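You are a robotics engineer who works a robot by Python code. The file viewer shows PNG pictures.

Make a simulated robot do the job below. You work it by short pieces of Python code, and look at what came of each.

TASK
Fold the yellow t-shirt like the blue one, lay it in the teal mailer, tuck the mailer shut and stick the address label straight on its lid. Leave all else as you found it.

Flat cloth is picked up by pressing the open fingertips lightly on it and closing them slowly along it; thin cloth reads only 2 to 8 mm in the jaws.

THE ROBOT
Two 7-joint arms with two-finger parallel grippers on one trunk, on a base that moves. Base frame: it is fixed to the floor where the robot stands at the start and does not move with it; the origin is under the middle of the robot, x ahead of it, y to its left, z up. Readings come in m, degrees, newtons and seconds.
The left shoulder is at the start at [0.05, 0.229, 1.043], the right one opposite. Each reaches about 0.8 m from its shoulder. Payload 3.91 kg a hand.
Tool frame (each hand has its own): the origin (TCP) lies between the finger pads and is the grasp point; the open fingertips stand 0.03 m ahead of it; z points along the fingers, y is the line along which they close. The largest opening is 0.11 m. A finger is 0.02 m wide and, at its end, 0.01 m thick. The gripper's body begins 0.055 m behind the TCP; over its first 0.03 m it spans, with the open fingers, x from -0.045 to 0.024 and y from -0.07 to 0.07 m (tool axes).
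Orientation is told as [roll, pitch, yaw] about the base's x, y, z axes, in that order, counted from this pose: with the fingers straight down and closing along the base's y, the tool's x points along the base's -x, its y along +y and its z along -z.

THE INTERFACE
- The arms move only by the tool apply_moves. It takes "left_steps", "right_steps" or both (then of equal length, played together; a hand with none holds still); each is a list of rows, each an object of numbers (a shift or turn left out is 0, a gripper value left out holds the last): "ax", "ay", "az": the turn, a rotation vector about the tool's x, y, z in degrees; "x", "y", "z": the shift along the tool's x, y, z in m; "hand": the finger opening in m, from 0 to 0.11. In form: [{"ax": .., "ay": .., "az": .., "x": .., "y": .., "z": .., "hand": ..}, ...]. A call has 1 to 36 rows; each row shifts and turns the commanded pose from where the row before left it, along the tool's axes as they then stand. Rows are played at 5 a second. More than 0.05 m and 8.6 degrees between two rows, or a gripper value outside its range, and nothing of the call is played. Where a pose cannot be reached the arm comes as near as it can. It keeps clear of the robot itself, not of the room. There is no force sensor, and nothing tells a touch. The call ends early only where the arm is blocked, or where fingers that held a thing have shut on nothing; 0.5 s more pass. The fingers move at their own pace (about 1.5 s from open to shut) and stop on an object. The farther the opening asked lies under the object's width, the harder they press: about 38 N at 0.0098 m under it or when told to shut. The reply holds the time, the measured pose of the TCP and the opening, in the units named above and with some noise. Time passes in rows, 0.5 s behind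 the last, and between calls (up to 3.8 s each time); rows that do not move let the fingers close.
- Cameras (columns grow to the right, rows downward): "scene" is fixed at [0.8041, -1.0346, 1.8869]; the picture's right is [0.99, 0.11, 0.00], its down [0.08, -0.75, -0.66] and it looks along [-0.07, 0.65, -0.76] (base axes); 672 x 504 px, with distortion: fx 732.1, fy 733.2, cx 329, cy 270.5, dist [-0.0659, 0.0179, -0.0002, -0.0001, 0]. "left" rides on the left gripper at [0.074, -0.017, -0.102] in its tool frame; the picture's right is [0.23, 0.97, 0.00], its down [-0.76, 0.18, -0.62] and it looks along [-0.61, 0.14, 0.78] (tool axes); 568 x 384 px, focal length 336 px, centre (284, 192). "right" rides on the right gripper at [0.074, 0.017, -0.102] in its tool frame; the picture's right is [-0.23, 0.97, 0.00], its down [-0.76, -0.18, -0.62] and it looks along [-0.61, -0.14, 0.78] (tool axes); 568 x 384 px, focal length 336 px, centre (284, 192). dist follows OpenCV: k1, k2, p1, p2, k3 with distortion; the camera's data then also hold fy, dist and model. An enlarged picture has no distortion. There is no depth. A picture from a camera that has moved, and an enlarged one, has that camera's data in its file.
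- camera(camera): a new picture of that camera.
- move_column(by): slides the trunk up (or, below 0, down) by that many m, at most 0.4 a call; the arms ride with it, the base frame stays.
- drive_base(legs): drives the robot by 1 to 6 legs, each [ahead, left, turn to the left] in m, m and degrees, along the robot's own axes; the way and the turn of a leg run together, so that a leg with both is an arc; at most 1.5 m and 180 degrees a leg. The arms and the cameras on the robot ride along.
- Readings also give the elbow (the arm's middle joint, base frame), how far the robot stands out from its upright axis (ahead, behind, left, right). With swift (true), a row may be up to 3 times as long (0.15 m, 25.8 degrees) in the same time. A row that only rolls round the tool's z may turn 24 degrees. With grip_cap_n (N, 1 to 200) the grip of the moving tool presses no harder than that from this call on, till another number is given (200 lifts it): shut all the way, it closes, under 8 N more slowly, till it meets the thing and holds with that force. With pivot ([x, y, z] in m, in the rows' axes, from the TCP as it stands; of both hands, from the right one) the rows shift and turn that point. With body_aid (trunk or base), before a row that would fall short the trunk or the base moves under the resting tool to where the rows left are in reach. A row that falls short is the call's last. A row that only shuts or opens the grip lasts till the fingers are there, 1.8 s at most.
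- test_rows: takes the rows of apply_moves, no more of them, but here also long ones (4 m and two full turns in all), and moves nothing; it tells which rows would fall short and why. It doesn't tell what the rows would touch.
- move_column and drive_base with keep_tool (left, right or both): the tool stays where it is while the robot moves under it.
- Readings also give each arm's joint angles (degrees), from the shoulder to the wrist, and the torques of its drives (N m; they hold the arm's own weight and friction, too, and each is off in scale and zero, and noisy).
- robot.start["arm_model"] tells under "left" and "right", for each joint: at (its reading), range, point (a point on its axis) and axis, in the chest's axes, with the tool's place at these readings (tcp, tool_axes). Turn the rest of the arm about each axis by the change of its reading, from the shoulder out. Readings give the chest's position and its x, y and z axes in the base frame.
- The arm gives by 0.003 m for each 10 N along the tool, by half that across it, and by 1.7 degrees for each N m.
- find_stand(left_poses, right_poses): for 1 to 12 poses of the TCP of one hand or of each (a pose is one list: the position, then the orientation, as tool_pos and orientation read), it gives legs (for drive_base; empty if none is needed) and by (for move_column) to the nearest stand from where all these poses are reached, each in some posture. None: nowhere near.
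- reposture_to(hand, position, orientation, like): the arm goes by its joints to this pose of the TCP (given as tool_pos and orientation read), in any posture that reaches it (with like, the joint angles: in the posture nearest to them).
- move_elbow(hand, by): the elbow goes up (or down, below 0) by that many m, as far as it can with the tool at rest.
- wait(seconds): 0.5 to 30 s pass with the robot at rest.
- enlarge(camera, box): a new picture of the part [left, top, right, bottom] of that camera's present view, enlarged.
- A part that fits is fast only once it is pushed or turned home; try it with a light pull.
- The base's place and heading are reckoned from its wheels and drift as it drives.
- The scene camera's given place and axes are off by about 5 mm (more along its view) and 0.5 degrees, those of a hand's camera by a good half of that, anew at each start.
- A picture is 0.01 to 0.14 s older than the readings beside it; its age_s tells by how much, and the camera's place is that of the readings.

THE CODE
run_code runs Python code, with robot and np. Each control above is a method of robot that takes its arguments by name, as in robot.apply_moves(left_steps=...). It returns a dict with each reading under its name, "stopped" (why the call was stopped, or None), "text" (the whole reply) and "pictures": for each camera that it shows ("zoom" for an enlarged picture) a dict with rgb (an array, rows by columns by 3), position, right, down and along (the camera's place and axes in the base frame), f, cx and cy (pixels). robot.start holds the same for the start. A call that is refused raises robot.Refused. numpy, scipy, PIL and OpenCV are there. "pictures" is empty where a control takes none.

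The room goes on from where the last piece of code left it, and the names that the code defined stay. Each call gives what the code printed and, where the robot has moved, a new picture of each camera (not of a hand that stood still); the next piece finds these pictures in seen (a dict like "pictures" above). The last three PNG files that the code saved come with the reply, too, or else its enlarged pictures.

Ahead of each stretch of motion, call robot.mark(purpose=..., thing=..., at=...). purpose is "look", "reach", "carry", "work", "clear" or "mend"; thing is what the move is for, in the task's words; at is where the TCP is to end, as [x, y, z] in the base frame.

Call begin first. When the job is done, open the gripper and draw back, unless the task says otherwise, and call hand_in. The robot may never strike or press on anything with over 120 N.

Request:
begin()

```text
The code runs in /workdir/runs/start0.
t: 0.0
left_tool_pos: [0.5485, 0.2302, 1.0111]
left_orientation: [-0.3, -0.1, -0.3]
left_gripper_width: 0.1102
left_joint angles: [115.2, 33.9, -103.5, 70.0, 109.4, -97.7, 34.7]
left_joint torques: [15.41, -1.08, 5.17, 0.15, 0.04, 0.05, 0.05]
left_elbow: [0.295, 0.386, 1.153]
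right_tool_pos: [0.3683, -0.1934, 1.0027]
right_orientation: [0.3, -0.4, 0.3]
right_gripper_width: 0.1102
right_joint angles: [118.2, 51.5, -93.5, 117.2, -66.0, 98.0, -113.4]
right_joint torques: [8.91, -2.92, 5.82, -1.57, -0.01, -0.15, -0.1]
right_elbow: [0.234, -0.459, 1.14]
trunk travel left (down, up): [-0.263, 0.24]
robot x, y, heading: [-0.0024, -0.0013, 0.2]
stands out: [0.6, 0.3, 0.46, 0.52]
chest position: [0.0003, -0.0001, 1.0429]
chest axes: [[1.0, 0.0, 0.0], [0.0, 1.0, 0.0], [0.0, 0.0, 1.0]]
at 0 s; pictures: scene, right, left
```

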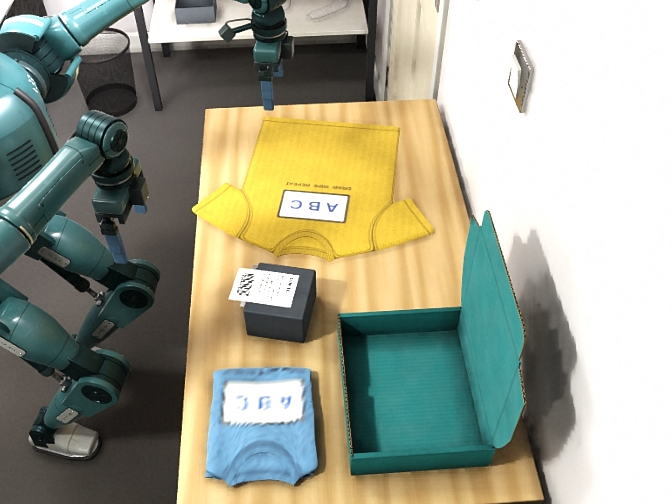

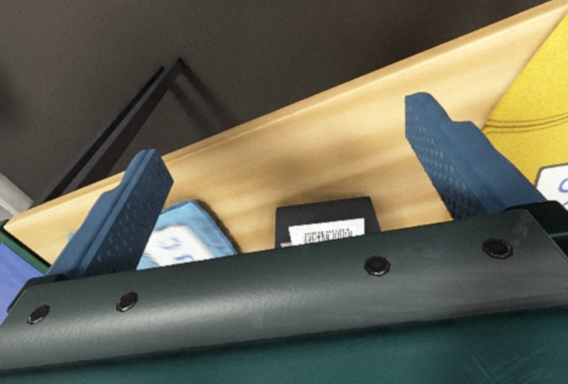

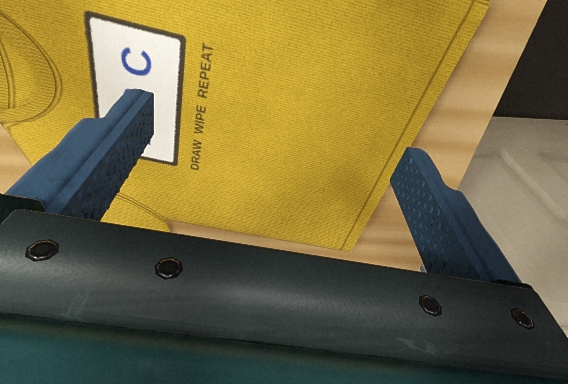

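```python
from PIL import Image
import json
print(robot.start.keys())
print(robot.start['text'])
print(robot.start['arm_model'])
for k,v in robot.start['pictures'].items():
    print(k,{a:b for a,b in v.items() if a!='rgb'})
def save(p,name): Image.fromarray(p['rgb']).save(name)
Z={}
for n,b in dict(y=[180,100,450,300],b=[180,340,340,500],m=[320,195,560,495]).items():
    r=robot.enlarge(camera='scene',box=b); Z[n]=r['pictures']['zoom']; save(Z[n],f'z_{n}.png')
    print(n,Z[n]['rgb'].shape,{a:b for a,b in Z[n].items() if a!='rgb'})
```

```text
dict_keys(['stopped', 'text', 't', 'left_tool_pos', 'left_orientation', 'left_gripper_width', 'left_joint angles', 'left_joint torques', 'left_elbow', 'right_tool_pos', 'right_orientation', 'right_gripper_width', 'right_joint angles', 'right_joint torques', 'right_elbow', 'trunk travel left (down, up)', 'robot x, y, heading', 'stands out', 'chest position', 'chest axes', 'pictures', 'arm_model'])
t: 0.0
left_tool_pos: [0.5485, 0.2302, 1.0111]
left_orientation: [-0.3, -0.1, -0.3]
left_gripper_width: 0.1102
left_joint angles: [115.2, 33.9, -103.5, 70.0, 109.4, -97.7, 34.7]
left_joint torques: [15.41, -1.08, 5.17, 0.15, 0.04, 0.05, 0.05]
left_elbow: [0.295, 0.386, 1.153]
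right_tool_pos: [0.3683, -0.1934, 1.0027]
right_orientation: [0.3, -0.4, 0.3]
right_gripper_width: 0.1102
right_joint angles: [118.2, 51.5, -93.5, 117.2, -66.0, 98.0, -113.4]
right_joint torques: [8.91, -2.92, 5.82, -1.57, -0.01, -0.15, -0.1]
right_elbow: [0.234, -0.459, 1.14]
trunk travel left (down, up): [-0.263, 0.24]
robot x, y, heading: [-0.0024, -0.0013, 0.2]
stands out: [0.6, 0.3, 0.46, 0.52]
chest position: [0.0003, -0.0001, 1.0429]
chest axes: [[1.0, 0.0, 0.0], [0.0, 1.0, 0.0], [0.0, 0.0, 1.0]]
{'left': {'at': [115.22, 33.85, -103.55, 70.02, 109.38, -97.73, 34.74], 'range': [[-66.0, 170.0], [-23.0, 147.0], [-147.0, 147.0], [2.0, 144.0], [-164.0, 164.0], [-115.0, 115.0], [-172.0, 172.0]], 'point': [[0.05, 0.1646, 0.0], [0.05, 0.229, 0.0], [0.1199, 0.2808, 0.0329], [0.2947, 0.3855, 0.1101], [0.3826, 0.347, 0.1299], [0.5481, 0.231, 0.1582], [0.5482, 0.2308, 0.1032]], 'axis': [[0.0, -1.0, 0.0], [-0.4262, 0.0, 0.9047], [-0.7513, -0.5571, -0.3539], [0.2962, 0.1946, -0.9351], [-0.811, 0.5684, -0.1386], [-0.5743, -0.8187, 0.0027], [-0.0018, 0.0045, 1.0]], 'slides': [False, False, False, False, False, False, False], 'tcp': [0.5484, 0.2301, -0.0318], 'tool_axes': [[-1.0, 0.0054, -0.0018], [0.0055, 1.0, -0.0045], [0.0018, -0.0045, -1.0]]}, 'right': {'at': [118.23, 51.5, -93.48, 117.16, -66.01, 98.0, -113.4], 'range': [[-66.0, 170.0], [-23.0, 147.0], [-147.0, 147.0], [2.0, 144.0], [-164.0, 164.0], [-115.0, 115.0], [-172.0, 172.0]], 'point': [[0.05, -0.1646, 0.0], [0.05, -0.229, 0.0], [0.101, -0.3018, 0.0274], [0.2344, -0.4592, 0.0976], [0.2879, -0.38, 0.1198], [0.3669, -0.1944, 0.1498], [0.3673, -0.1941, 0.0948]], 'axis': [[0.0, -1.0, 0.0], [0.4731, 0.0, -0.881], [0.5485, -0.7826, 0.2945], [-0.4304, 0.0377, 0.9019], [0.3874, 0.9101, 0.1468], [-0.9198, 0.3923, -0.0046], [0.0073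, 0.0053, -1.0]], 'slides': [False, False, False, False, False, False, False], 'tcp': [0.3683, -0.1934, -0.0402], 'tool_axes': [[-1.0, -0.0052, -0.0073], [-0.0053, 1.0, 0.0052], [0.0073, 0.0053, -1.0]]}}
scene {'position': array([ 0.8041, -1.0346,  1.8869]), 'right': array([0.9937, 0.1123, 0.    ]), 'down': array([ 0.0848, -0.7503, -0.6557]), 'along': array([-0.0736,  0.6515, -0.755 ]), 'f': 732.1, 'cx': 329.0, 'cy': 270.5, 'fy': 733.2, 'dist': array([-0.0659,  0.0179, -0.0002, -0.0001,  0.    ]), 'model': 'radial', 'age_s': 0.109}
right {'position': array([ 0.2935, -0.1763,  1.103 ]), 'right': array([0.2217, 0.9751, 0.0073]), 'down': array([ 0.7586, -0.1773,  0.627 ]), 'along': array([ 0.6127, -0.1335, -0.7789]), 'f': 336.2, 'cx': 284.0, 'cy': 192.0, 'age_s': 0.085}
left {'position': array([0.4749, 0.2134, 1.1126]), 'right': array([-0.2218,  0.9751, -0.0037]), 'down': array([0.762 , 0.1758, 0.6232]), 'along': array([ 0.6083,  0.1355, -0.7821]), 'f': 336.2, 'cx': 284.0, 'cy': 192.0, 'age_s': 0.088}
y (506, 672, 3) {'position': array([ 0.8041, -1.0346,  1.8869]), 'right': array([0.9937, 0.1123, 0.    ]), 'down': array([ 0.0848, -0.7503, -0.6557]), 'along': array([-0.0736,  0.6515, -0.755 ]), 'f': 1811.7, 'cx': 370.9, 'cy': 428.1, 'age_s': 0.109}
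b (506, 672, 3) {'position': array([ 0.8041, -1.0346,  1.8869]), 'right': array([0.9937, 0.1123, 0.    ]), 'down': array([ 0.0848, -0.7503, -0.6557]), 'along': array([-0.0736,  0.6515, -0.755 ]), 'f': 2287.0, 'cx': 553.5, 'cy': -216.9, 'age_s': 0.109}
m (506, 672, 3) {'position': array([ 0.8041, -1.0346,  1.8869]), 'right': array([0.9937, 0.1123, 0.    ]), 'down': array([ 0.0848, -0.7503, -0.6557]), 'along': array([-0.0736,  0.6515, -0.755 ]), 'f': 1221.9, 'cx': 148.2, 'cy': 126.5, 'age_s': 0.109}
at 0 s; pictures: z_y.png, z_b.png, z_m.png
```

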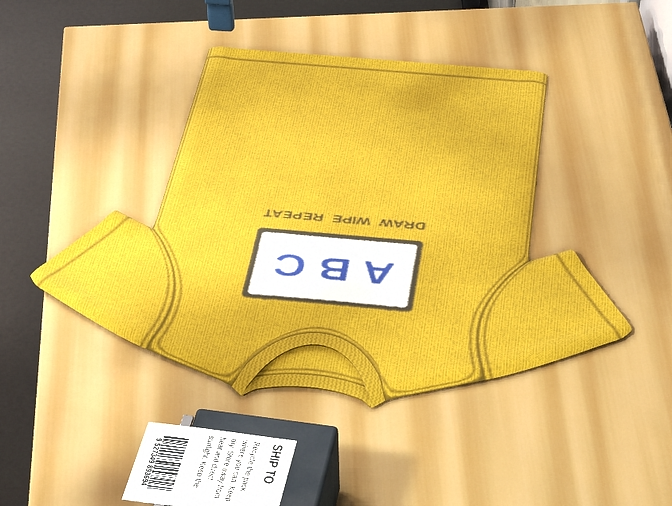

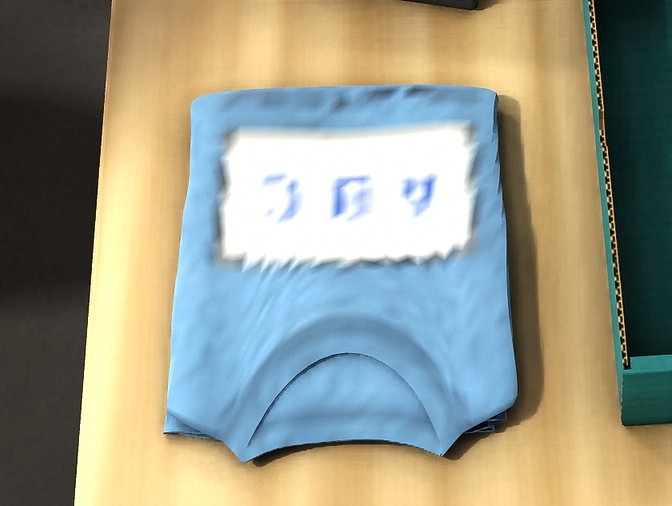

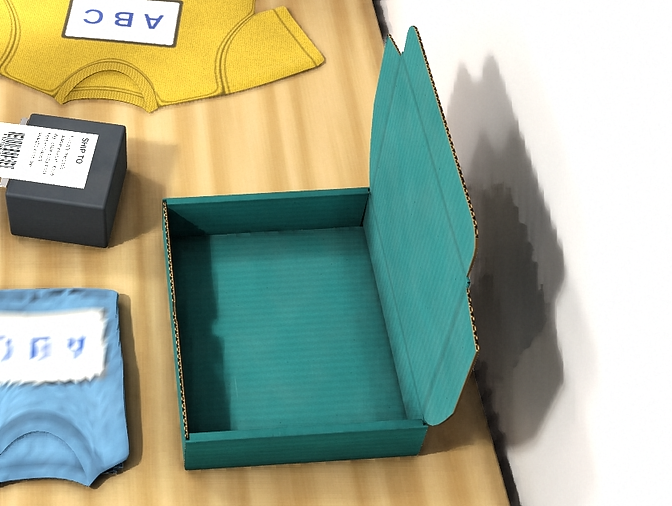

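```python
for n,b in dict(lid=[440,200,560,330],lid2=[440,340,560,480],lab=[215,250,335,350]).items():
    r=robot.enlarge(camera='scene',box=b); Z[n]=r['pictures']['zoom']; save(Z[n],f'z_{n}.png')
    print(n,Z[n]['rgb'].shape,{a:b for a,b in Z[n].items() if a in('f','cx','cy')})
```

```text
lid (506, 672, 3) {'f': 2831.3, 'cx': -329.0, 'cy': 274.1}
lid2 (506, 672, 3) {'f': 2604.3, 'cx': -277.9, 'cy': -247.6}
lab (506, 672, 3) {'f': 3699.0, 'cx': 609.3, 'cy': 103.5}
at 0 s; pictures: z_lid.png, z_lid2.png, z_lab.png
```

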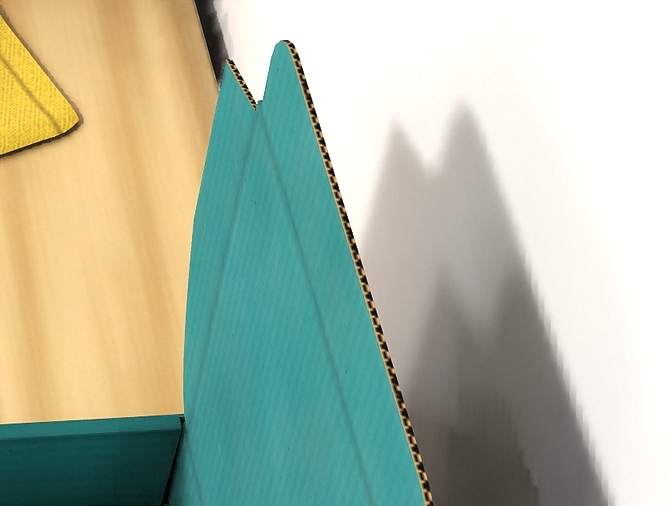

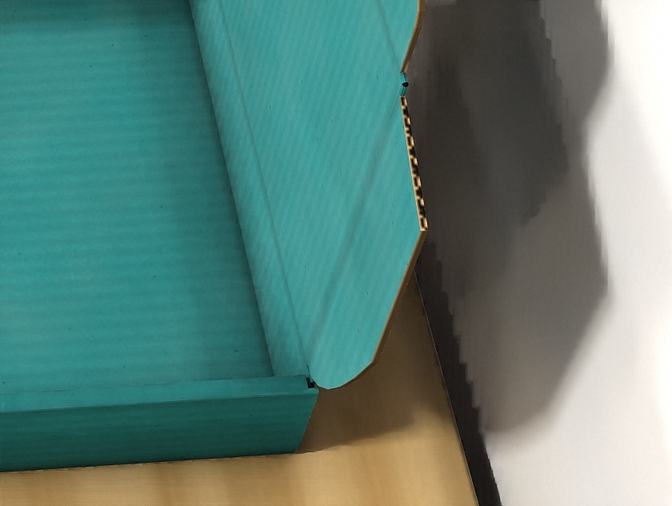

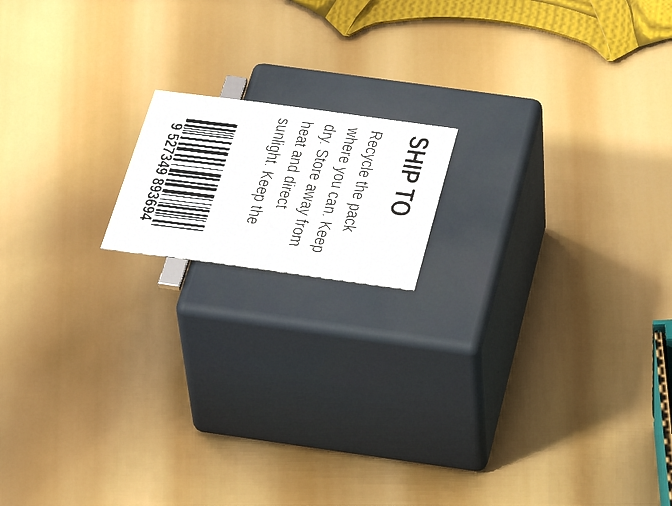

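```python
for n,b in dict(c1=[325,295,405,355],c2=[325,425,405,485],bl=[195,430,330,500]).items():
    r=robot.enlarge(camera='scene',box=b); Z[n]=r['pictures']['zoom']; save(Z[n],f'z_{n}.png')
    print(n,Z[n]['rgb'].shape,{a:b for a,b in Z[n].items() if a in('f','cx','cy')})
```

```text
c1 (506, 672, 3) {'f': 6136.0, 'cx': 33.7, 'cy': -204.1}
c2 (506, 672, 3) {'f': 6086.8, 'cx': 34.6, 'cy': -1286.7}
bl (506, 672, 3) {'f': 3612.9, 'cx': 666.7, 'cy': -711.9}
at 0 s; pictures: z_c1.png, z_c2.png, z_bl.png
```

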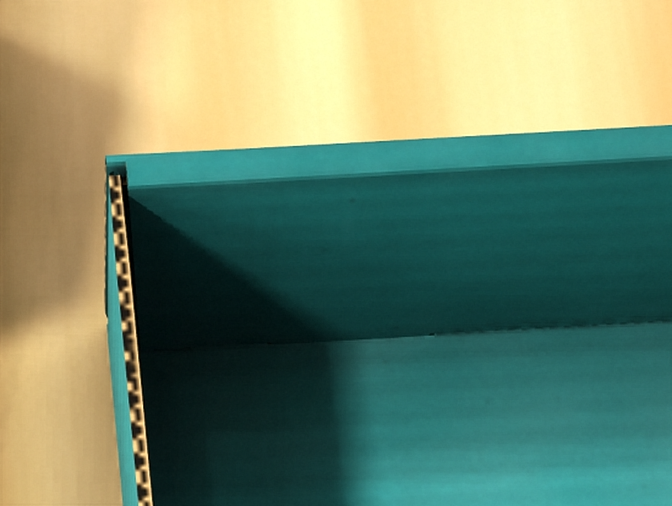

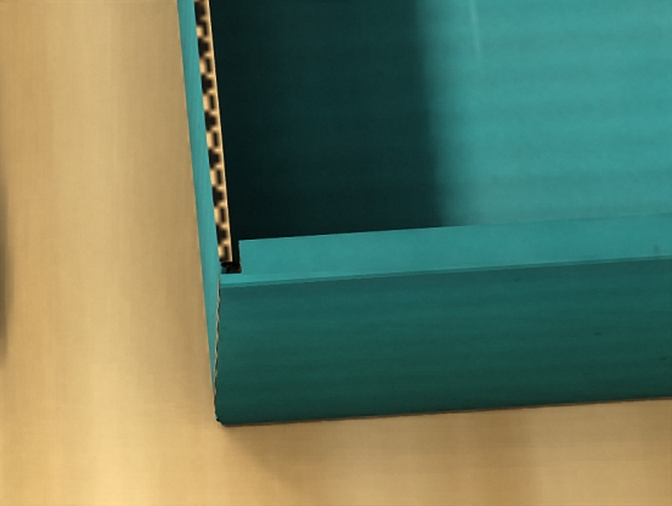

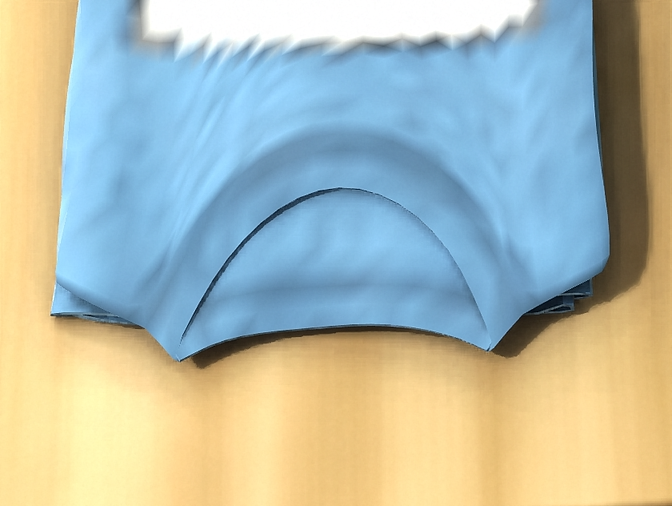

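```python
import cv2
def ray(p,u,v):
    if 'dist' in p:
        K=np.array([[p['f'],0,p['cx']],[0,p.get('fy',p['f']),p['cy']],[0,0,1.]])
        x,y=cv2.undistortPoints(np.array([[[u,v]]],float),K,np.array(p['dist']))[0,0]
    else:
        x,y=(u-p['cx'])/p['f'],(v-p['cy'])/p['f']
    d=p['along']+x*p['right']+y*p['down']
    return np.array(p['position']),d/np.linalg.norm(d)
def onz(p,u,v,z):
    o,d=ray(p,u,v); return o+d*(z-o[2])/d[2]
def tri(*obs):
    A=np.zeros((3,3));b=np.zeros(3);R=[]
    for p,u,v in obs:
        o,d=ray(p,u,v);M=np.eye(3)-np.outer(d,d);A+=M;b+=M@o;R.append((o,M))
    X=np.linalg.solve(A,b)
    return X,[round(float(np.linalg.norm(M@(X-o))),4) for o,M in R]
def proj(p,X):
    X=np.atleast_2d(X)-p['position']
    x=X@p['right']/(X@p['along']);y=X@p['down']/(X@p['along'])
    if 'dist' in p:
        k1,k2,p1,p2,k3=p['dist'];r2=x*x+y*y;s=1+k1*r2+k2*r2*r2+k3*r2**3
        x,y=x*s+2*p1*x*y+p2*(r2+2*x*x),y*s+p1*(r2+2*y*y)+2*p2*x*y
    return np.stack([p['cx']+p['f']*x,p['cy']+p.get('fy',p['f'])*y],1)
def zoom(cam,box,name):
    r=robot.enlarge(camera=cam,box=box); Z[name]=r['pictures']['zoom']; save(Z[name],f'z_{name}.png'); return Z[name]
np.set_printoptions(precision=4,suppress=True)
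zoom('left',[60,0,300,180],'L1');zoom('left',[280,0,568,270],'L2');zoom('right',[120,150,400,290],'R1')
for n in['L1','L2','R1']:print(Z[n]['rgb'].shape)
```

```text
(384, 568, 3)
(384, 568, 3)
(384, 568, 3)
at 0 s; pictures: z_L1.png, z_L2.png, z_R1.png
```

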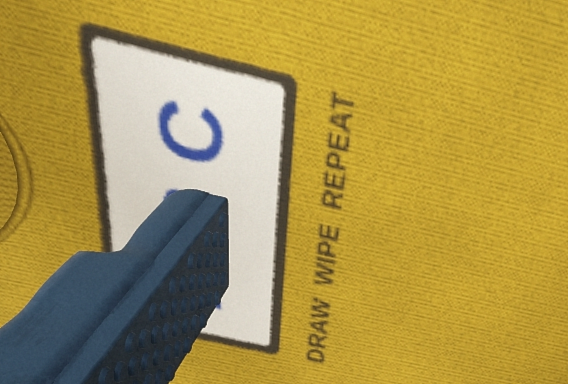

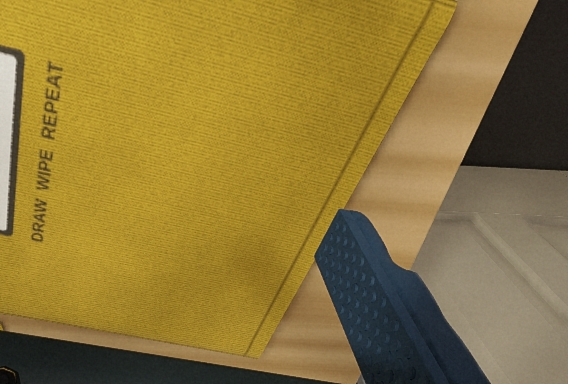

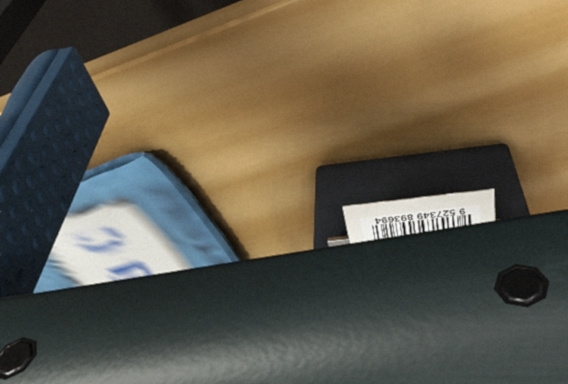

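```python
for a,b in [((259,227),('L1',297,76)),((423,241),('L1',278,353)),((242,296),('L1',82,23)),((212,47),('L2',457,3)),((549,73),('L2',260,357))]:
    print(tri((Z['y'],*a),(Z[b[0]],b[1],b[2])))
print('label')
print(tri((Z['lab'],156,90),(Z['R1'],495,188)))
print(tri((Z['lab'],101,248),(Z['R1'],343,205)))
print('blue',tri((Z['b'],192,100),(Z['R1'],145,153)))
```

```text
(array([0.5716, 0.1425, 0.7842]), [0.001, 0.001])
(array([0.7182, 0.1391, 0.7856]), [0.0004, 0.0004])
(array([0.5705, 0.0552, 0.7837]), [0.0013, 0.0013])
(array([0.4858, 0.3963, 0.7833]), [0.0014, 0.0014])
(array([0.817 , 0.3911, 0.783 ]), [0.0006, 0.0006])
label
(array([ 0.5368, -0.1507,  0.8541]), [0.0042, 0.0042])
(array([ 0.5321, -0.2268,  0.8532]), [0.0041, 0.0041])
blue (array([ 0.5232, -0.3447,  0.7906]), [0.0042, 0.0042])
at 0 s; pictures: none, as the robot has not moved
```

```python
from PIL import ImageDraw
def ortho(p,xr,yr,z,res=0.001,name=None,grid=0.05,marks=()):
    # picture: up = +x , left = +y
    xs=np.arange(xr[1],xr[0],-res);ys=np.arange(yr[1],yr[0],-res)
    X,Y=np.meshgrid(xs,ys,indexing='ij')
    P=np.stack([X.ravel(),Y.ravel(),np.full(X.size,z)],1)
    uv=proj(p,P).astype(np.float32)
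    im=cv2.remap(p['rgb'],uv[:,0].reshape(X.shape),uv[:,1].reshape(X.shape),cv2.INTER_CUBIC)
    I=Image.fromarray(im);d=ImageDraw.Draw(I,'RGBA')
    if grid:
        for x in np.arange(np.ceil(xr[0]/grid)*grid,xr[1],grid):
            r=(xr[1]-x)/res;d.line([(0,r),(I.width,r)],fill=(255,0,0,70));d.text((2,r+1),f'{x:.2f}',fill=(255,0,0,255))
        for y in np.arange(np.ceil(yr[0]/grid)*grid,yr[1],grid):
            c=(yr[1]-y)/res;d.line([(c,0),(c,I.height)],fill=(255,0,0,70));d.text((c+2,2),f'{y:.2f}',fill=(255,0,0,255))
    for m in marks:
        c=(yr[1]-m[1])/res;r=(xr[1]-m[0])/res;d.ellipse([c-3,r-3,c+3,r+3],outline=(0,0,255,255))
    if name:I.save(name)
    return I
S0=robot.start['pictures']['scene']
ortho(S0,(0.33,1.12),(-0.65,0.55),0.783,0.001,'o0.png')
ortho(Z['y'],(0.35,0.95),(-0.1,0.5),0.783,0.0007,'o1.png')
for n,pts in dict(hem=[(212,47),(549,73)],pit=[(157,229),(529,260)],cuffs=[(115,211),(30,276),(575,251),(634,333)],sh=[(141,348),(232,383),(243,396),(373,407),(388,399),(483,381)]).items():
    print(n,[onz(Z['y'],*q,0.783)[:2] for q in pts])
print('blue',[onz(Z['b'],*q,0.80)[:2] for q in [(192,100),(497,92),(517,400),(168,412),(246,462),(443,457),(340,87)]])
print('blue bottom',[onz(Z['b'],*q,0.782)[:2] for q in [(164,432),(503,430)]])
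print('blue print',[onz(Z['b'],*q,0.80)[:2] for q in [(225,128),(478,122),(478,258),(214,265)]])
print('table',[onz(S0,*q,0.78)[:2] for q in [(205,109),(435,99),(177,500),(543,500)]])
```

```text
hem [array([0.4846, 0.3956]), array([0.8173, 0.392 ])]
pit [array([0.4804, 0.1303]), array([0.8124, 0.1278])]
cuffs [array([0.4383, 0.1495]), array([0.3819, 0.0589]), array([0.8521, 0.1437]), array([0.9056, 0.0488])]
sh [array([ 0.4948, -0.0152]), array([ 0.5771, -0.0459]), array([ 0.5884, -0.0592]), array([ 0.6956, -0.0592]), array([ 0.7069, -0.0491]), array([ 0.7827, -0.0205])]
blue [array([ 0.5228, -0.3538]), array([ 0.6924, -0.3293]), array([ 0.7264, -0.5129]), array([ 0.551 , -0.5393]), array([ 0.5958, -0.5611]), array([ 0.6933, -0.5475]), array([ 0.6039, -0.3359])]
blue bottom [array([ 0.5472, -0.5421]), array([ 0.72  , -0.5214])]
blue print [array([ 0.545 , -0.3699]), array([ 0.6844, -0.3502]), array([ 0.6958, -0.4345]), array([ 0.5568, -0.4545])]
table [array([0.3295, 0.4146]), array([0.8982, 0.5205]), array([ 0.5107, -0.5849]), array([ 1.0884, -0.5207])]
at 0 s; pictures: o0.png, o1.png
```

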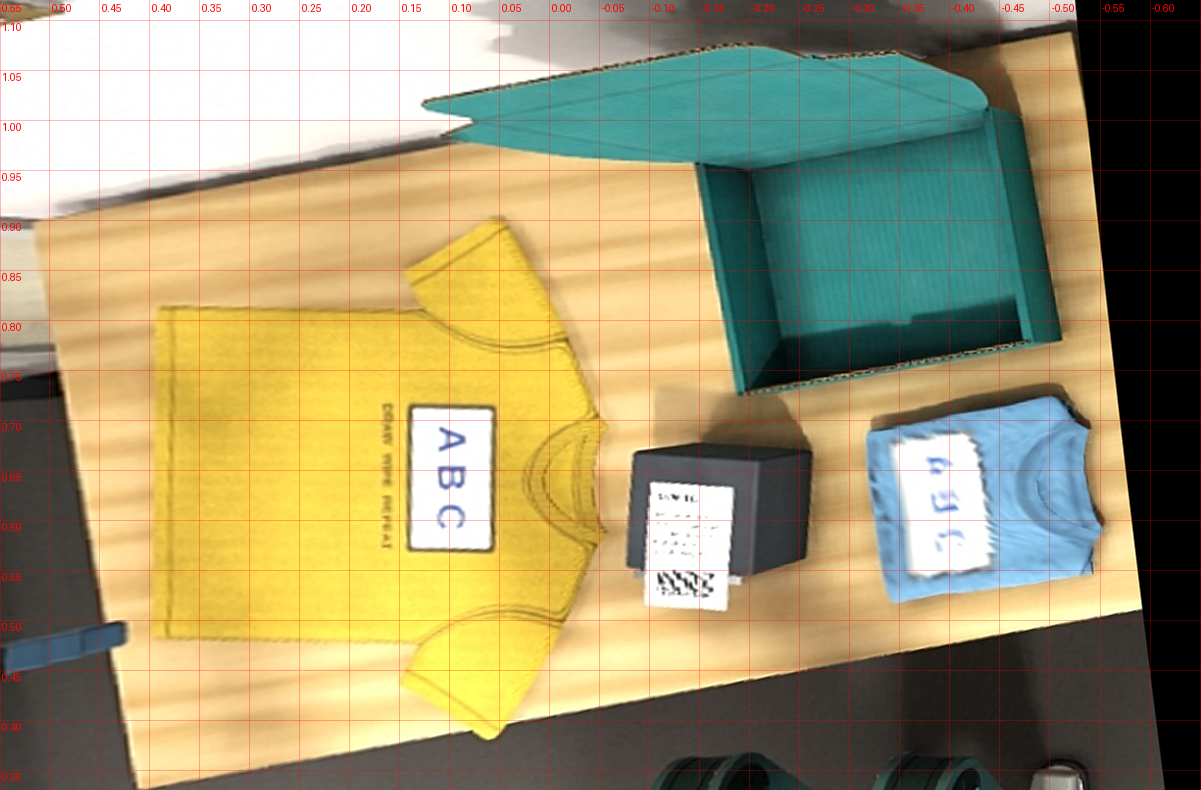

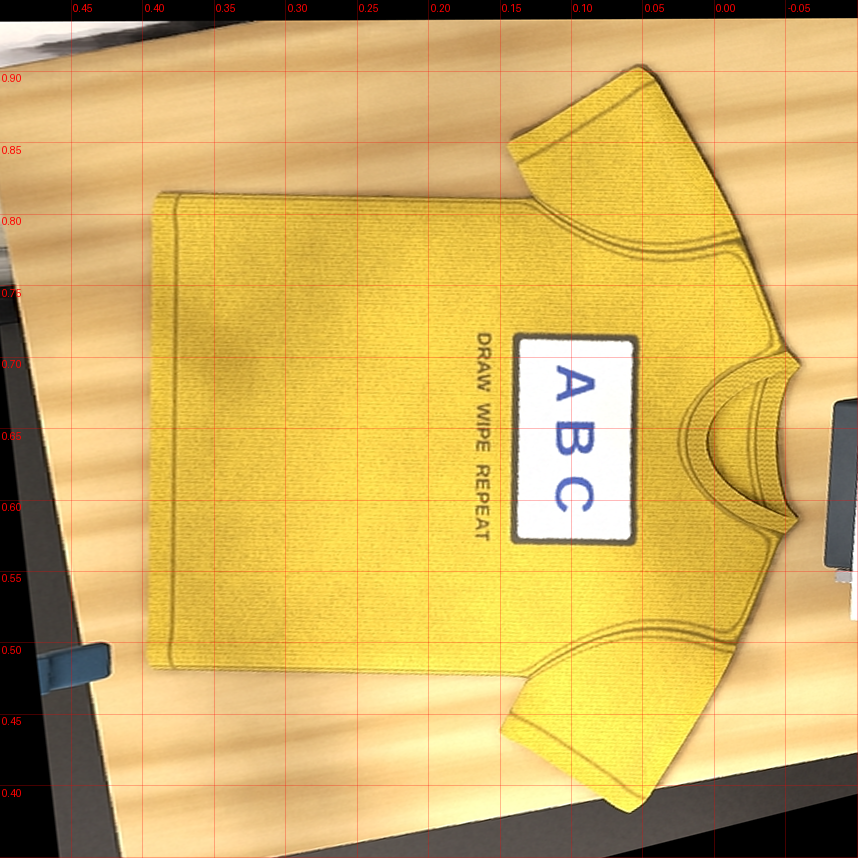

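```python
zoom('scene',[0,0,220,250],'rb1');zoom('scene',[0,230,220,480],'rb2');zoom('right',[0,0,330,260],'R2')
def ony(p,u,v,y):
    o,d=ray(p,u,v); return o+d*(y-o[1])/d[1]
print('left knee front',[ony(S0,160,280,y) for y in(0.05,0.1,0.15)])
print('right knee front',[ony(S0,130,368,y) for y in(-0.15,-0.1,-0.05)])
print('foot',onz(S0,100,440,0.02), onz(S0,30,440,0.02))
print('chest',[ony(S0,57,130,y) for y in(-0.05,0,0.05)])
for args in [dict(left_poses=[[0.48,0.385,0.81,0,0,-90],[0.76,0.385,0.87,0,0,-90],[0.45,0.385,1.24,0,0,-90]],right_poses=[[0.558,-0.025,0.81,0,0,90],[0.76,-0.025,0.81,0,0,90],[0.45,-0.025,1.16,0,0,90]])]:
    print(robot.find_stand(**args)['text'])
```

```text
left knee front [array([0.2709, 0.05  , 0.5419]), array([0.2464, 0.1   , 0.4799]), array([0.2218, 0.15  , 0.4179])]
right knee front [array([ 0.2364, -0.15  ,  0.4544]), array([ 0.2043, -0.1   ,  0.3734]), array([ 0.1722, -0.05  ,  0.2925])]
foot [ 0.0482 -0.1283  0.02  ] [-0.1518 -0.1532  0.02  ]
chest [array([ 0.1996, -0.05  ,  1.0676]), array([0.1689, 0.    , 1.026 ]), array([0.1382, 0.05  , 0.9844])]
legs: [[0.225, 0.075, 0.0]]
by: 0.1
at 0 s; pictures: scene, z_rb1.png, z_rb2.png, z_R2.png
```

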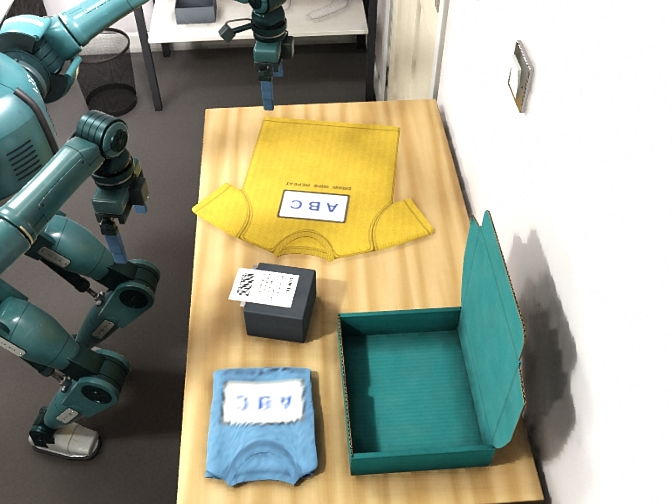

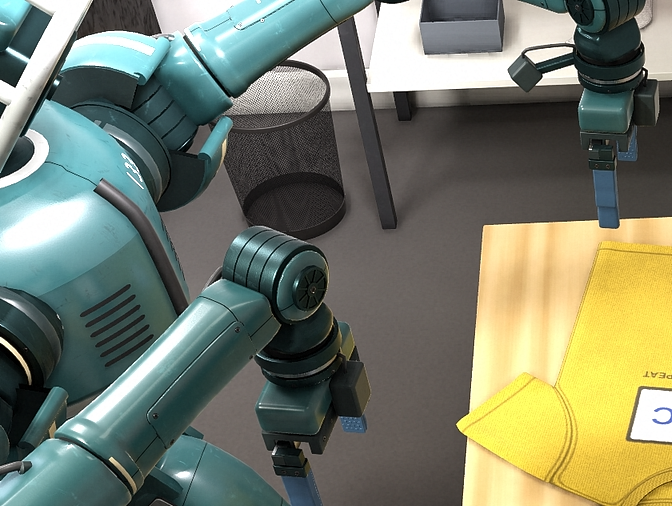

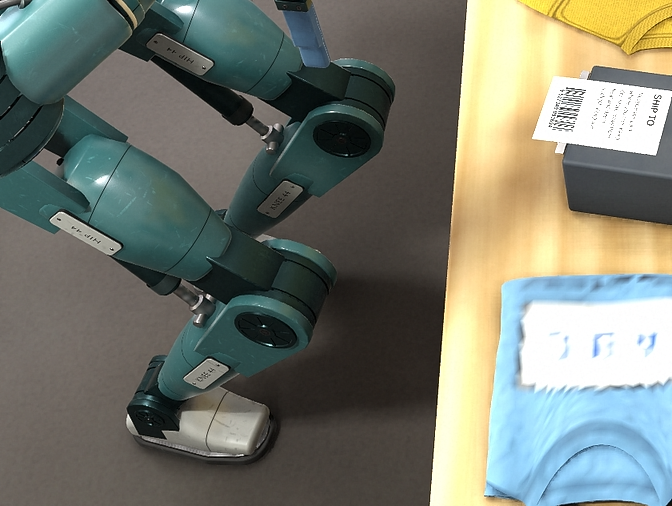

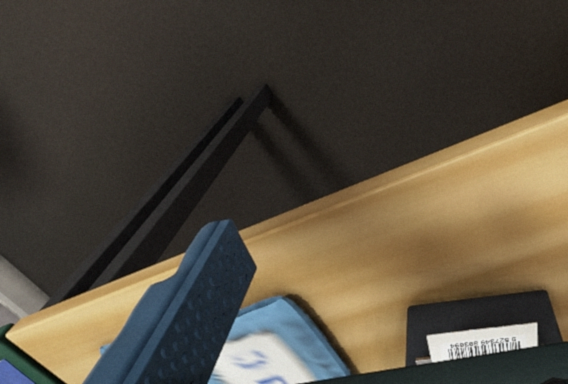

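```python
print('corner',onz(Z['R2'],8,335,0.78),'leg',onz(Z['R2'],268,88,0),onz(Z['R2'],240,98,0))
# mailer: front corners top, bottom
print('front-right bottom',onz(Z['c2'],219,423,0.78))
print('back-right bottom',onz(Z['lid2'],298,452,0.78))
for z in (0.845,0.85,0.855,0.86):
    print(z,'FRtop',onz(Z['c2'],220,282,z),'FLtop',onz(Z['c1'],106,156,z),'BRtop',onz(Z['lid2'],318,392,z),'BLtop',onz(Z['lid'],184,414,z))
zoom('scene',[430,195,560,480],'lid3')
zoom('scene',[490,330,540,380],'lid4')
zoom('scene',[455,205,505,245],'lid5')
```

```text
corner [ 0.5212 -0.6069  0.78  ] leg [ 0.5577 -0.5636  0.    ] [ 0.5639 -0.6318  0.    ]
front-right bottom [ 0.7809 -0.5111  0.78  ]
back-right bottom [ 1.0049 -0.4702  0.78  ]
0.845 FRtop [ 0.7799 -0.5141  0.845 ] FLtop [ 0.7294 -0.2352  0.845 ] BRtop [ 1.0027 -0.4739  0.845 ] BLtop [ 0.9505 -0.1947  0.845 ]
0.85 FRtop [ 0.78   -0.5166  0.85  ] FLtop [ 0.7297 -0.239   0.85  ] BRtop [ 1.0017 -0.4766  0.85  ] BLtop [ 0.9498 -0.1987  0.85  ]
0.855 FRtop [ 0.7801 -0.5191  0.855 ] FLtop [ 0.7301 -0.2429  0.855 ] BRtop [ 1.0008 -0.4793  0.855 ] BLtop [ 0.9491 -0.2027  0.855 ]
0.86 FRtop [ 0.7802 -0.5216  0.86  ] FLtop [ 0.7304 -0.2467  0.86  ] BRtop [ 0.9998 -0.482   0.86  ] BLtop [ 0.9484 -0.2067  0.86  ]
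at 0 s; pictures: z_lid3.png, z_lid4.png, z_lid5.png
```

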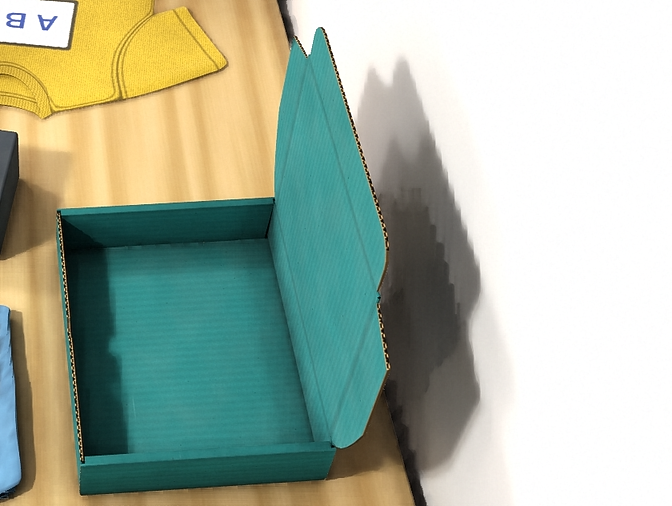

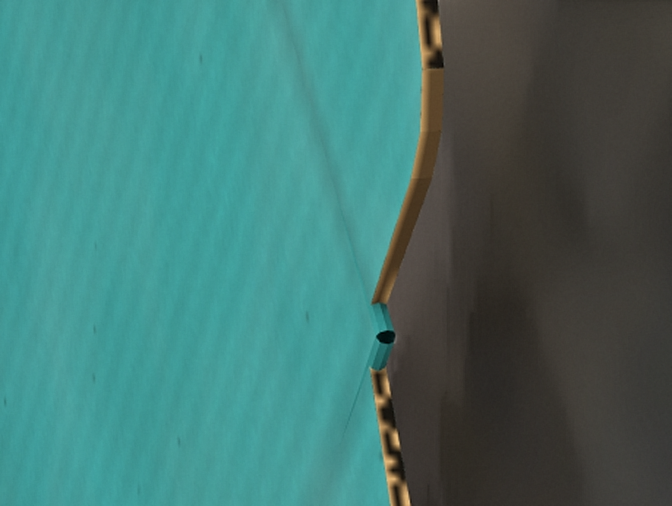

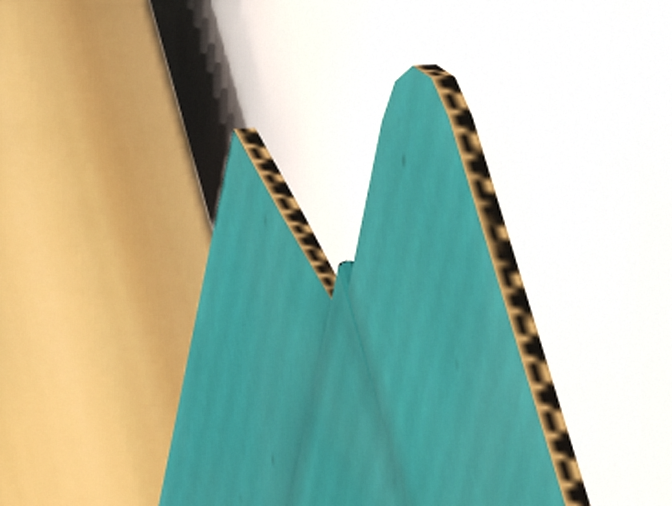

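```python
from scipy.spatial.transform import Rotation as Rot, Slerp
from scipy.interpolate import PchipInterpolator, CubicSpline
R0=np.diag([-1.,1,-1])
def RR(r,p,y): return Rot.from_euler('xyz',[r,p,y],degrees=True).as_matrix()@R0
def rpy(R): return Rot.from_matrix(R@R0.T).as_euler('xyz',degrees=True)
last=robot.start
CMD={}
def meas(h): return np.array(last[h+'_tool_pos'],float),RR(*last[h+'_orientation'])
def sync(*hs):
    for h in hs or('left','right'): CMD[h]=meas(h)
sync()
def rows_from(h,poses):
    p,R=CMD[h];out=[]
    for q,Q,g in poses:
        d=R.T@(np.array(q)-p);w=Rot.from_matrix(R.T@Q).as_rotvec(degrees=True)
        r=dict(x=d[0],y=d[1],z=d[2],ax=w[0],ay=w[1],az=w[2])
        if g is not None:r['hand']=g
        out.append({k:float(v) for k,v in r.items()});p,R=np.array(q),Q
    return out
def ease(n,e=0.25):
    t=(np.arange(n)+0.5)/n
    v=np.minimum(1,np.minimum(t,1-t)/e+0.15) if e>0 else np.ones(n)
    s=np.cumsum(v);return s/s[-1]
def path(h,wps,n,ts=None,e=0.25,start=None,g0=None):
    """wps: list of (pos,R or None,hand or None); smooth curve from the commanded pose, n rows"""
    p0,Rs=start or CMD[h]
    P=[np.array(p0)];Q=[Rs];G=[last[h+'_gripper_width'] if g0 is None else g0]
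    anyg=any(w[2] is not None for w in wps)
    for p,R,g in wps:
        P.append(P[-1] if p is None else np.array(p,float));Q.append(Q[-1] if R is None else R);G.append(G[-1] if g is None else g)
    P=np.array(P)
    if ts is None:
        L=[max(np.linalg.norm(P[i+1]-P[i])/0.05,Rot.from_matrix(Q[i].T@Q[i+1]).magnitude()/0.15,1e-3) for i in range(len(P)-1)]
        ts=np.cumsum(L)/np.sum(L)
    T=np.r_[0,ts];s=np.clip(ease(n,e),0,T[-1])
    f=PchipInterpolator(T,P);sl=Slerp(T,Rot.from_matrix(np.array(Q)))
    return [(f(x),sl(x).as_matrix(),float(np.clip(np.interp(x,T,G),0,0.11)) if anyg else None) for x in s]
def state():
    for h in('left','right'):
        p,R=meas(h)
        print(h,p,last[h+'_orientation'],'w',last[h+'_gripper_width'],'err mm',np.round((p-CMD[h][0])*1000,1),'deg',round(np.degrees(Rot.from_matrix(R.T@CMD[h][1]).magnitude()),1))
        print('   q',last[h+'_joint angles'],'tq',last[h+'_joint torques'],'elb',last[h+'_elbow'])
    print('t',last['t'],'base',last['robot x, y, heading'],'chest',last['chest position'],'stopped',last['stopped'])
def mk(L,Rr):
    kw={}
    if L is not None:kw['left_steps']=rows_from('left',L)
    if Rr is not None:kw['right_steps']=rows_from('right',Rr)
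    return kw
def test(L=None,Rr=None):
    kw=mk(L,Rr)
    for k,v in kw.items():
        print(k,len(v),'max step',round(max(np.linalg.norm([r['x'],r['y'],r['z']]) for r in v),4),round(max(np.linalg.norm([r['ax'],r['ay'],r['az']]) for r in v),2))
    print(robot.test_rows(**kw)['text'])
def go(L=None,Rr=None,quiet=False,**opt):
    global last
    last=robot.apply_moves(**mk(L,Rr),**opt)
    if L is not None:CMD['left']=(np.array(L[-1][0]),L[-1][1])
    if Rr is not None:CMD['right']=(np.array(Rr[-1][0]),Rr[-1][1])
    if last['stopped']:print('STOPPED',last['text'])
    if not quiet:state()
    return last
robot.mark(purpose='reach',thing='yellow t-shirt',at=[0.563,0.38,0.81])
last=robot.drive_base(legs=[[0.15,0.13,0]]);sync();print(last['text'])
```

```text
t: 2.0
left_tool_pos: [0.698, 0.3602, 1.0109]
left_orientation: [-0.3, -0.1, -0.4]
left_gripper_width: 0.1102
left_joint angles: [115.2, 33.8, -103.5, 70.0, 109.4, -97.7, 34.7]
left_joint torques: [15.82, -1.14, 5.13, 0.14, 0.01, 0.09, 0.07]
left_elbow: [0.444, 0.516, 1.1532]
right_tool_pos: [0.5167, -0.0629, 1.0026]
right_orientation: [0.3, -0.4, 0.2]
right_gripper_width: 0.1102
right_joint angles: [118.2, 51.5, -93.5, 117.2, -66.0, 98.0, -113.4]
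right_joint torques: [8.87, -2.43, 5.81, -1.51, -0.05, -0.14, -0.12]
right_elbow: [0.3822, -0.328, 1.1401]
trunk travel left (down, up): [-0.263, 0.24]
robot x, y, heading: [0.1477, 0.1292, -0.3]
stands out: [0.6, 0.3, 0.46, 0.52]
chest position: [0.1488, 0.1315, 1.0427]
chest axes: [[1.0, -0.0023, -0.0002], [0.0023, 1.0, -0.0002], [0.0002, 0.0002, 1.0]]
at 2 s; pictures: scene, right, left
```

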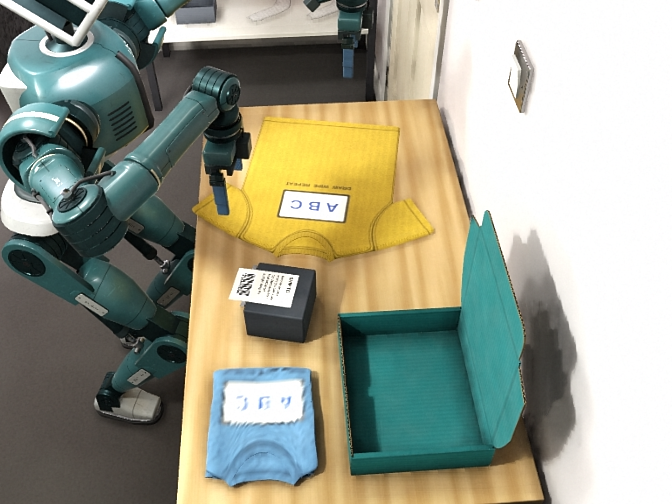

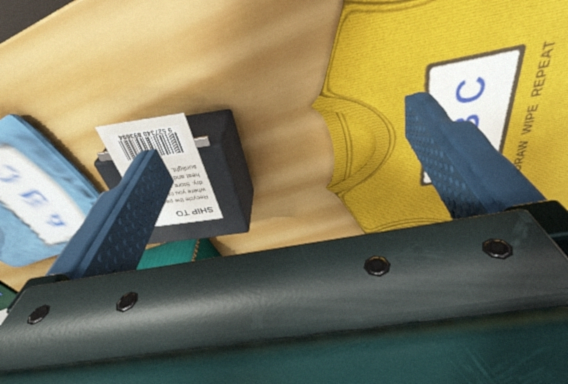

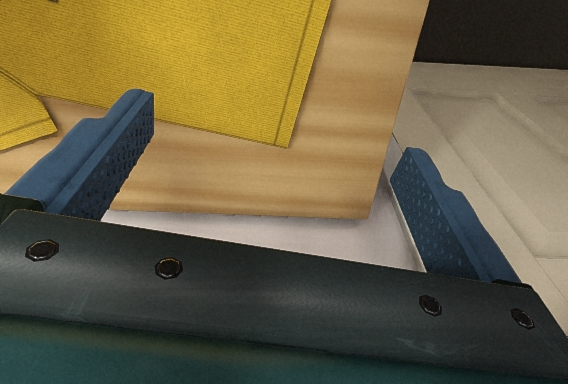

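```python
P1=dict(seen)
print('hem far',onz(seen['left'],289,148,0.783),'cuff',onz(seen['left'],58,130,0.783),'table corner',onz(seen['left'],368,219,0.78))
print('print corners by right',onz(seen['right'],427,66,0.784),onz(seen['right'],524,45,0.784),'collar',onz(seen['right'],312,104,0.784),onz(seen['right'],328,190,0.784))
zoom('right',[80,90,280,250],'Rlab')
Ry=RR(0,0,-91.2)
gL=np.array([0.563,0.380,0.81]);gR=np.array([0.555,-0.022,0.81])
up=np.array([0,0,1.])
L=path('left',[(gL+0.07*up,Ry,0.04),(gL+0.02*up,Ry,0.04)],18,ts=[0.85,1]);Rr=path('right',[(gR+0.07*up,Ry,0.04),(gR+0.02*up,Ry,0.04)],18,ts=[0.85,1])
test(L,Rr)
def seq(g):
    return [(g+0.02*up,Ry,None),(g,Ry,None),(g+0.2*up,Ry,None),(g+[-0.13,0,0.38],Ry,None),(g+[0.04,0,0.18],Ry,None),(g+[0.21,0,0.01],Ry,None)]
test(seq(gL),seq(gR))
```

```text
hem far [0.8173 0.3918 0.783 ] cuff [0.8513 0.1397 0.783 ] table corner [0.9034 0.5216 0.78  ]
print corners by right [0.5758 0.0639 0.784 ] [0.5763 0.149  0.784 ] collar [ 0.5885 -0.0478  0.784 ] [ 0.702  -0.0481  0.784 ]
left_steps 18 max step 0.0176 7.24
right_steps 18 max step 0.0169 7.29
every row is in reach
left_steps 6 max step 0.2625 90.8
right_steps 6 max step 0.2625 91.4
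every row is in reach
at 2 s; pictures: scene, z_Rlab.png
```

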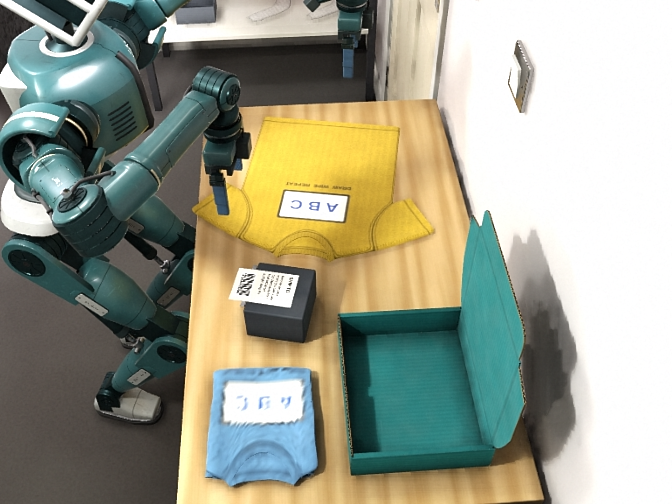

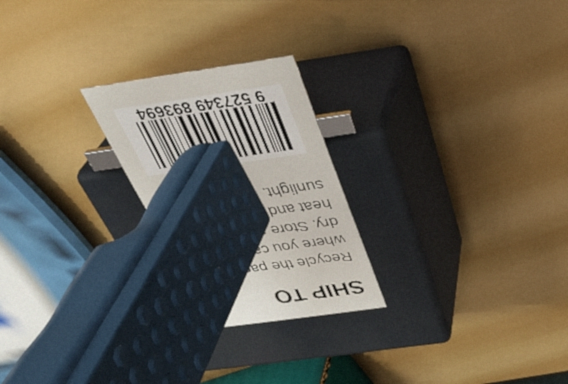

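```python
gR=np.array([0.557,-0.018,0.81])
L=path('left',[(gL+0.07*up,Ry,0.04),(gL+0.015*up,Ry,0.04)],18,ts=[0.82,1]);Rr=path('right',[(gR+0.07*up,Ry,0.04),(gR+0.015*up,Ry,0.04)],18,ts=[0.82,1])
robot.mark(purpose='reach',thing='yellow t-shirt',at=list(gL))
go(L,Rr);
```

```text
left [0.563  0.3803 0.8248] [-0.1, 0.0, -91.2] w 0.0398 err mm [ 0.   0.3 -0.2] deg 0.1
   q [99.5, 57.9, -107.0, 114.1, 91.1, -79.9, -35.7] tq [11.23, -1.22, 5.66, 1.49, -0.03, 0.03, 0.09] elb [0.38, 0.6129, 1.0681]
right [ 0.5574 -0.0176  0.8252] [-0.1, 0.1, -91.2] w 0.0398 err mm [0.4 0.4 0.2] deg 0.1
   q [104.8, 39.8, -113.1, 113.3, -84.5, 73.2, -18.6] tq [11.25, -1.3, 6.2, 0.3, -0.02, -0.12, -0.12] elb [0.442, -0.2821, 1.1001]
t 6.0 base [0.1481, 0.1296, -0.3] chest [0.1494, 0.1316, 1.0435] stopped None
at 6 s; pictures: scene, right, left
```

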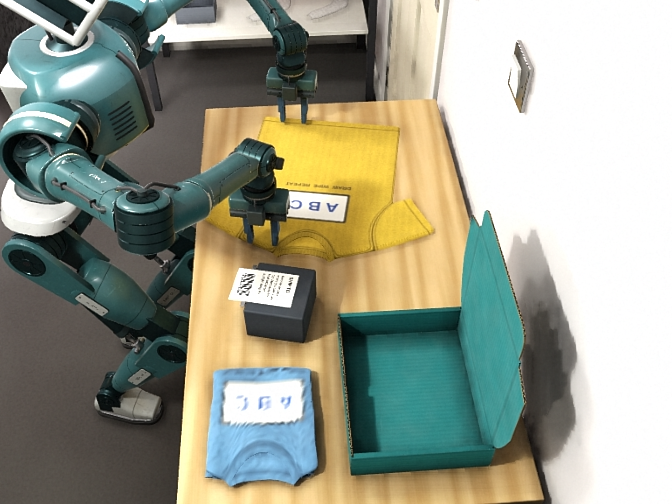

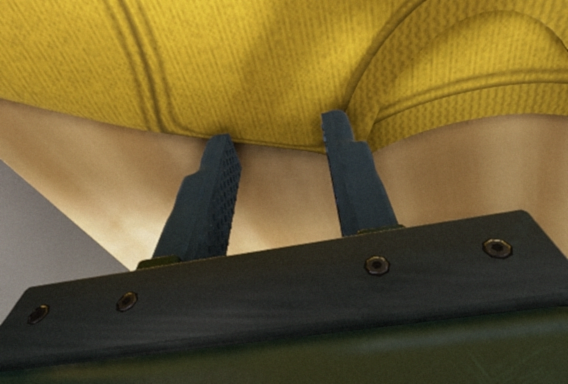

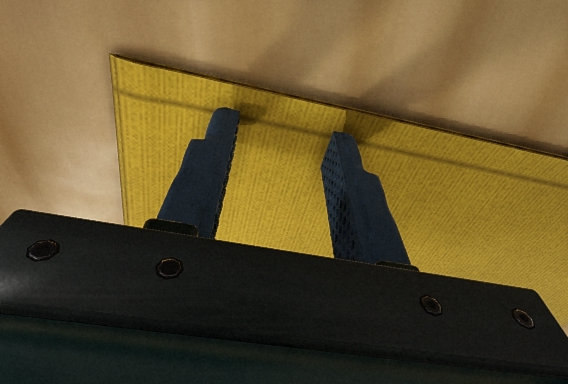

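```python
def tips(h,dz=0,w=None,pose=None):
    p,R=pose or meas(h);w=last[h+'_gripper_width'] if w is None else w;out=[]
    for s in(-1,1):
        out.append(np.array([p+R@np.array([a,s*(w/2+b),0.03])+[0,0,dz] for a,b in[(-.01,0),(.01,0),(.01,.01),(-.01,.01),(-.01,0)]]))
    return out
def overlay(p,polys,name,scale=1,cols=None):
    I=Image.fromarray(p['rgb']);I=I.resize((I.width*scale,I.height*scale),Image.LANCZOS);d=ImageDraw.Draw(I)
    for i,P in enumerate(polys):
        uv=(proj(p,P)+0.5)*scale-0.5;c=(cols[i] if cols else 'red')
        if len(uv)==1:d.ellipse([uv[0,0]-3,uv[0,1]-3,uv[0,0]+3,uv[0,1]+3],outline=c)
        else:d.line([tuple(x) for x in uv],fill=c,width=1)
    I.save(name)
for h in('left','right'):
    z=zoom(h,[90,20,430,250],'h'+h)
    overlay(z,tips(h)+tips(h,-0.013),f'ov_{h}.png',2,['red','red','blue','blue'])
z=zoom('scene',[215,90,335,260],'s')
overlay(z,tips('left')+tips('right'),'ov_s.png',2)
print(onz(seen['left'],110,54,0.783))
```

```text
[0.486  0.3982 0.783 ]
at 6 s; pictures: ov_right.png, z_s.png, ov_s.png
```

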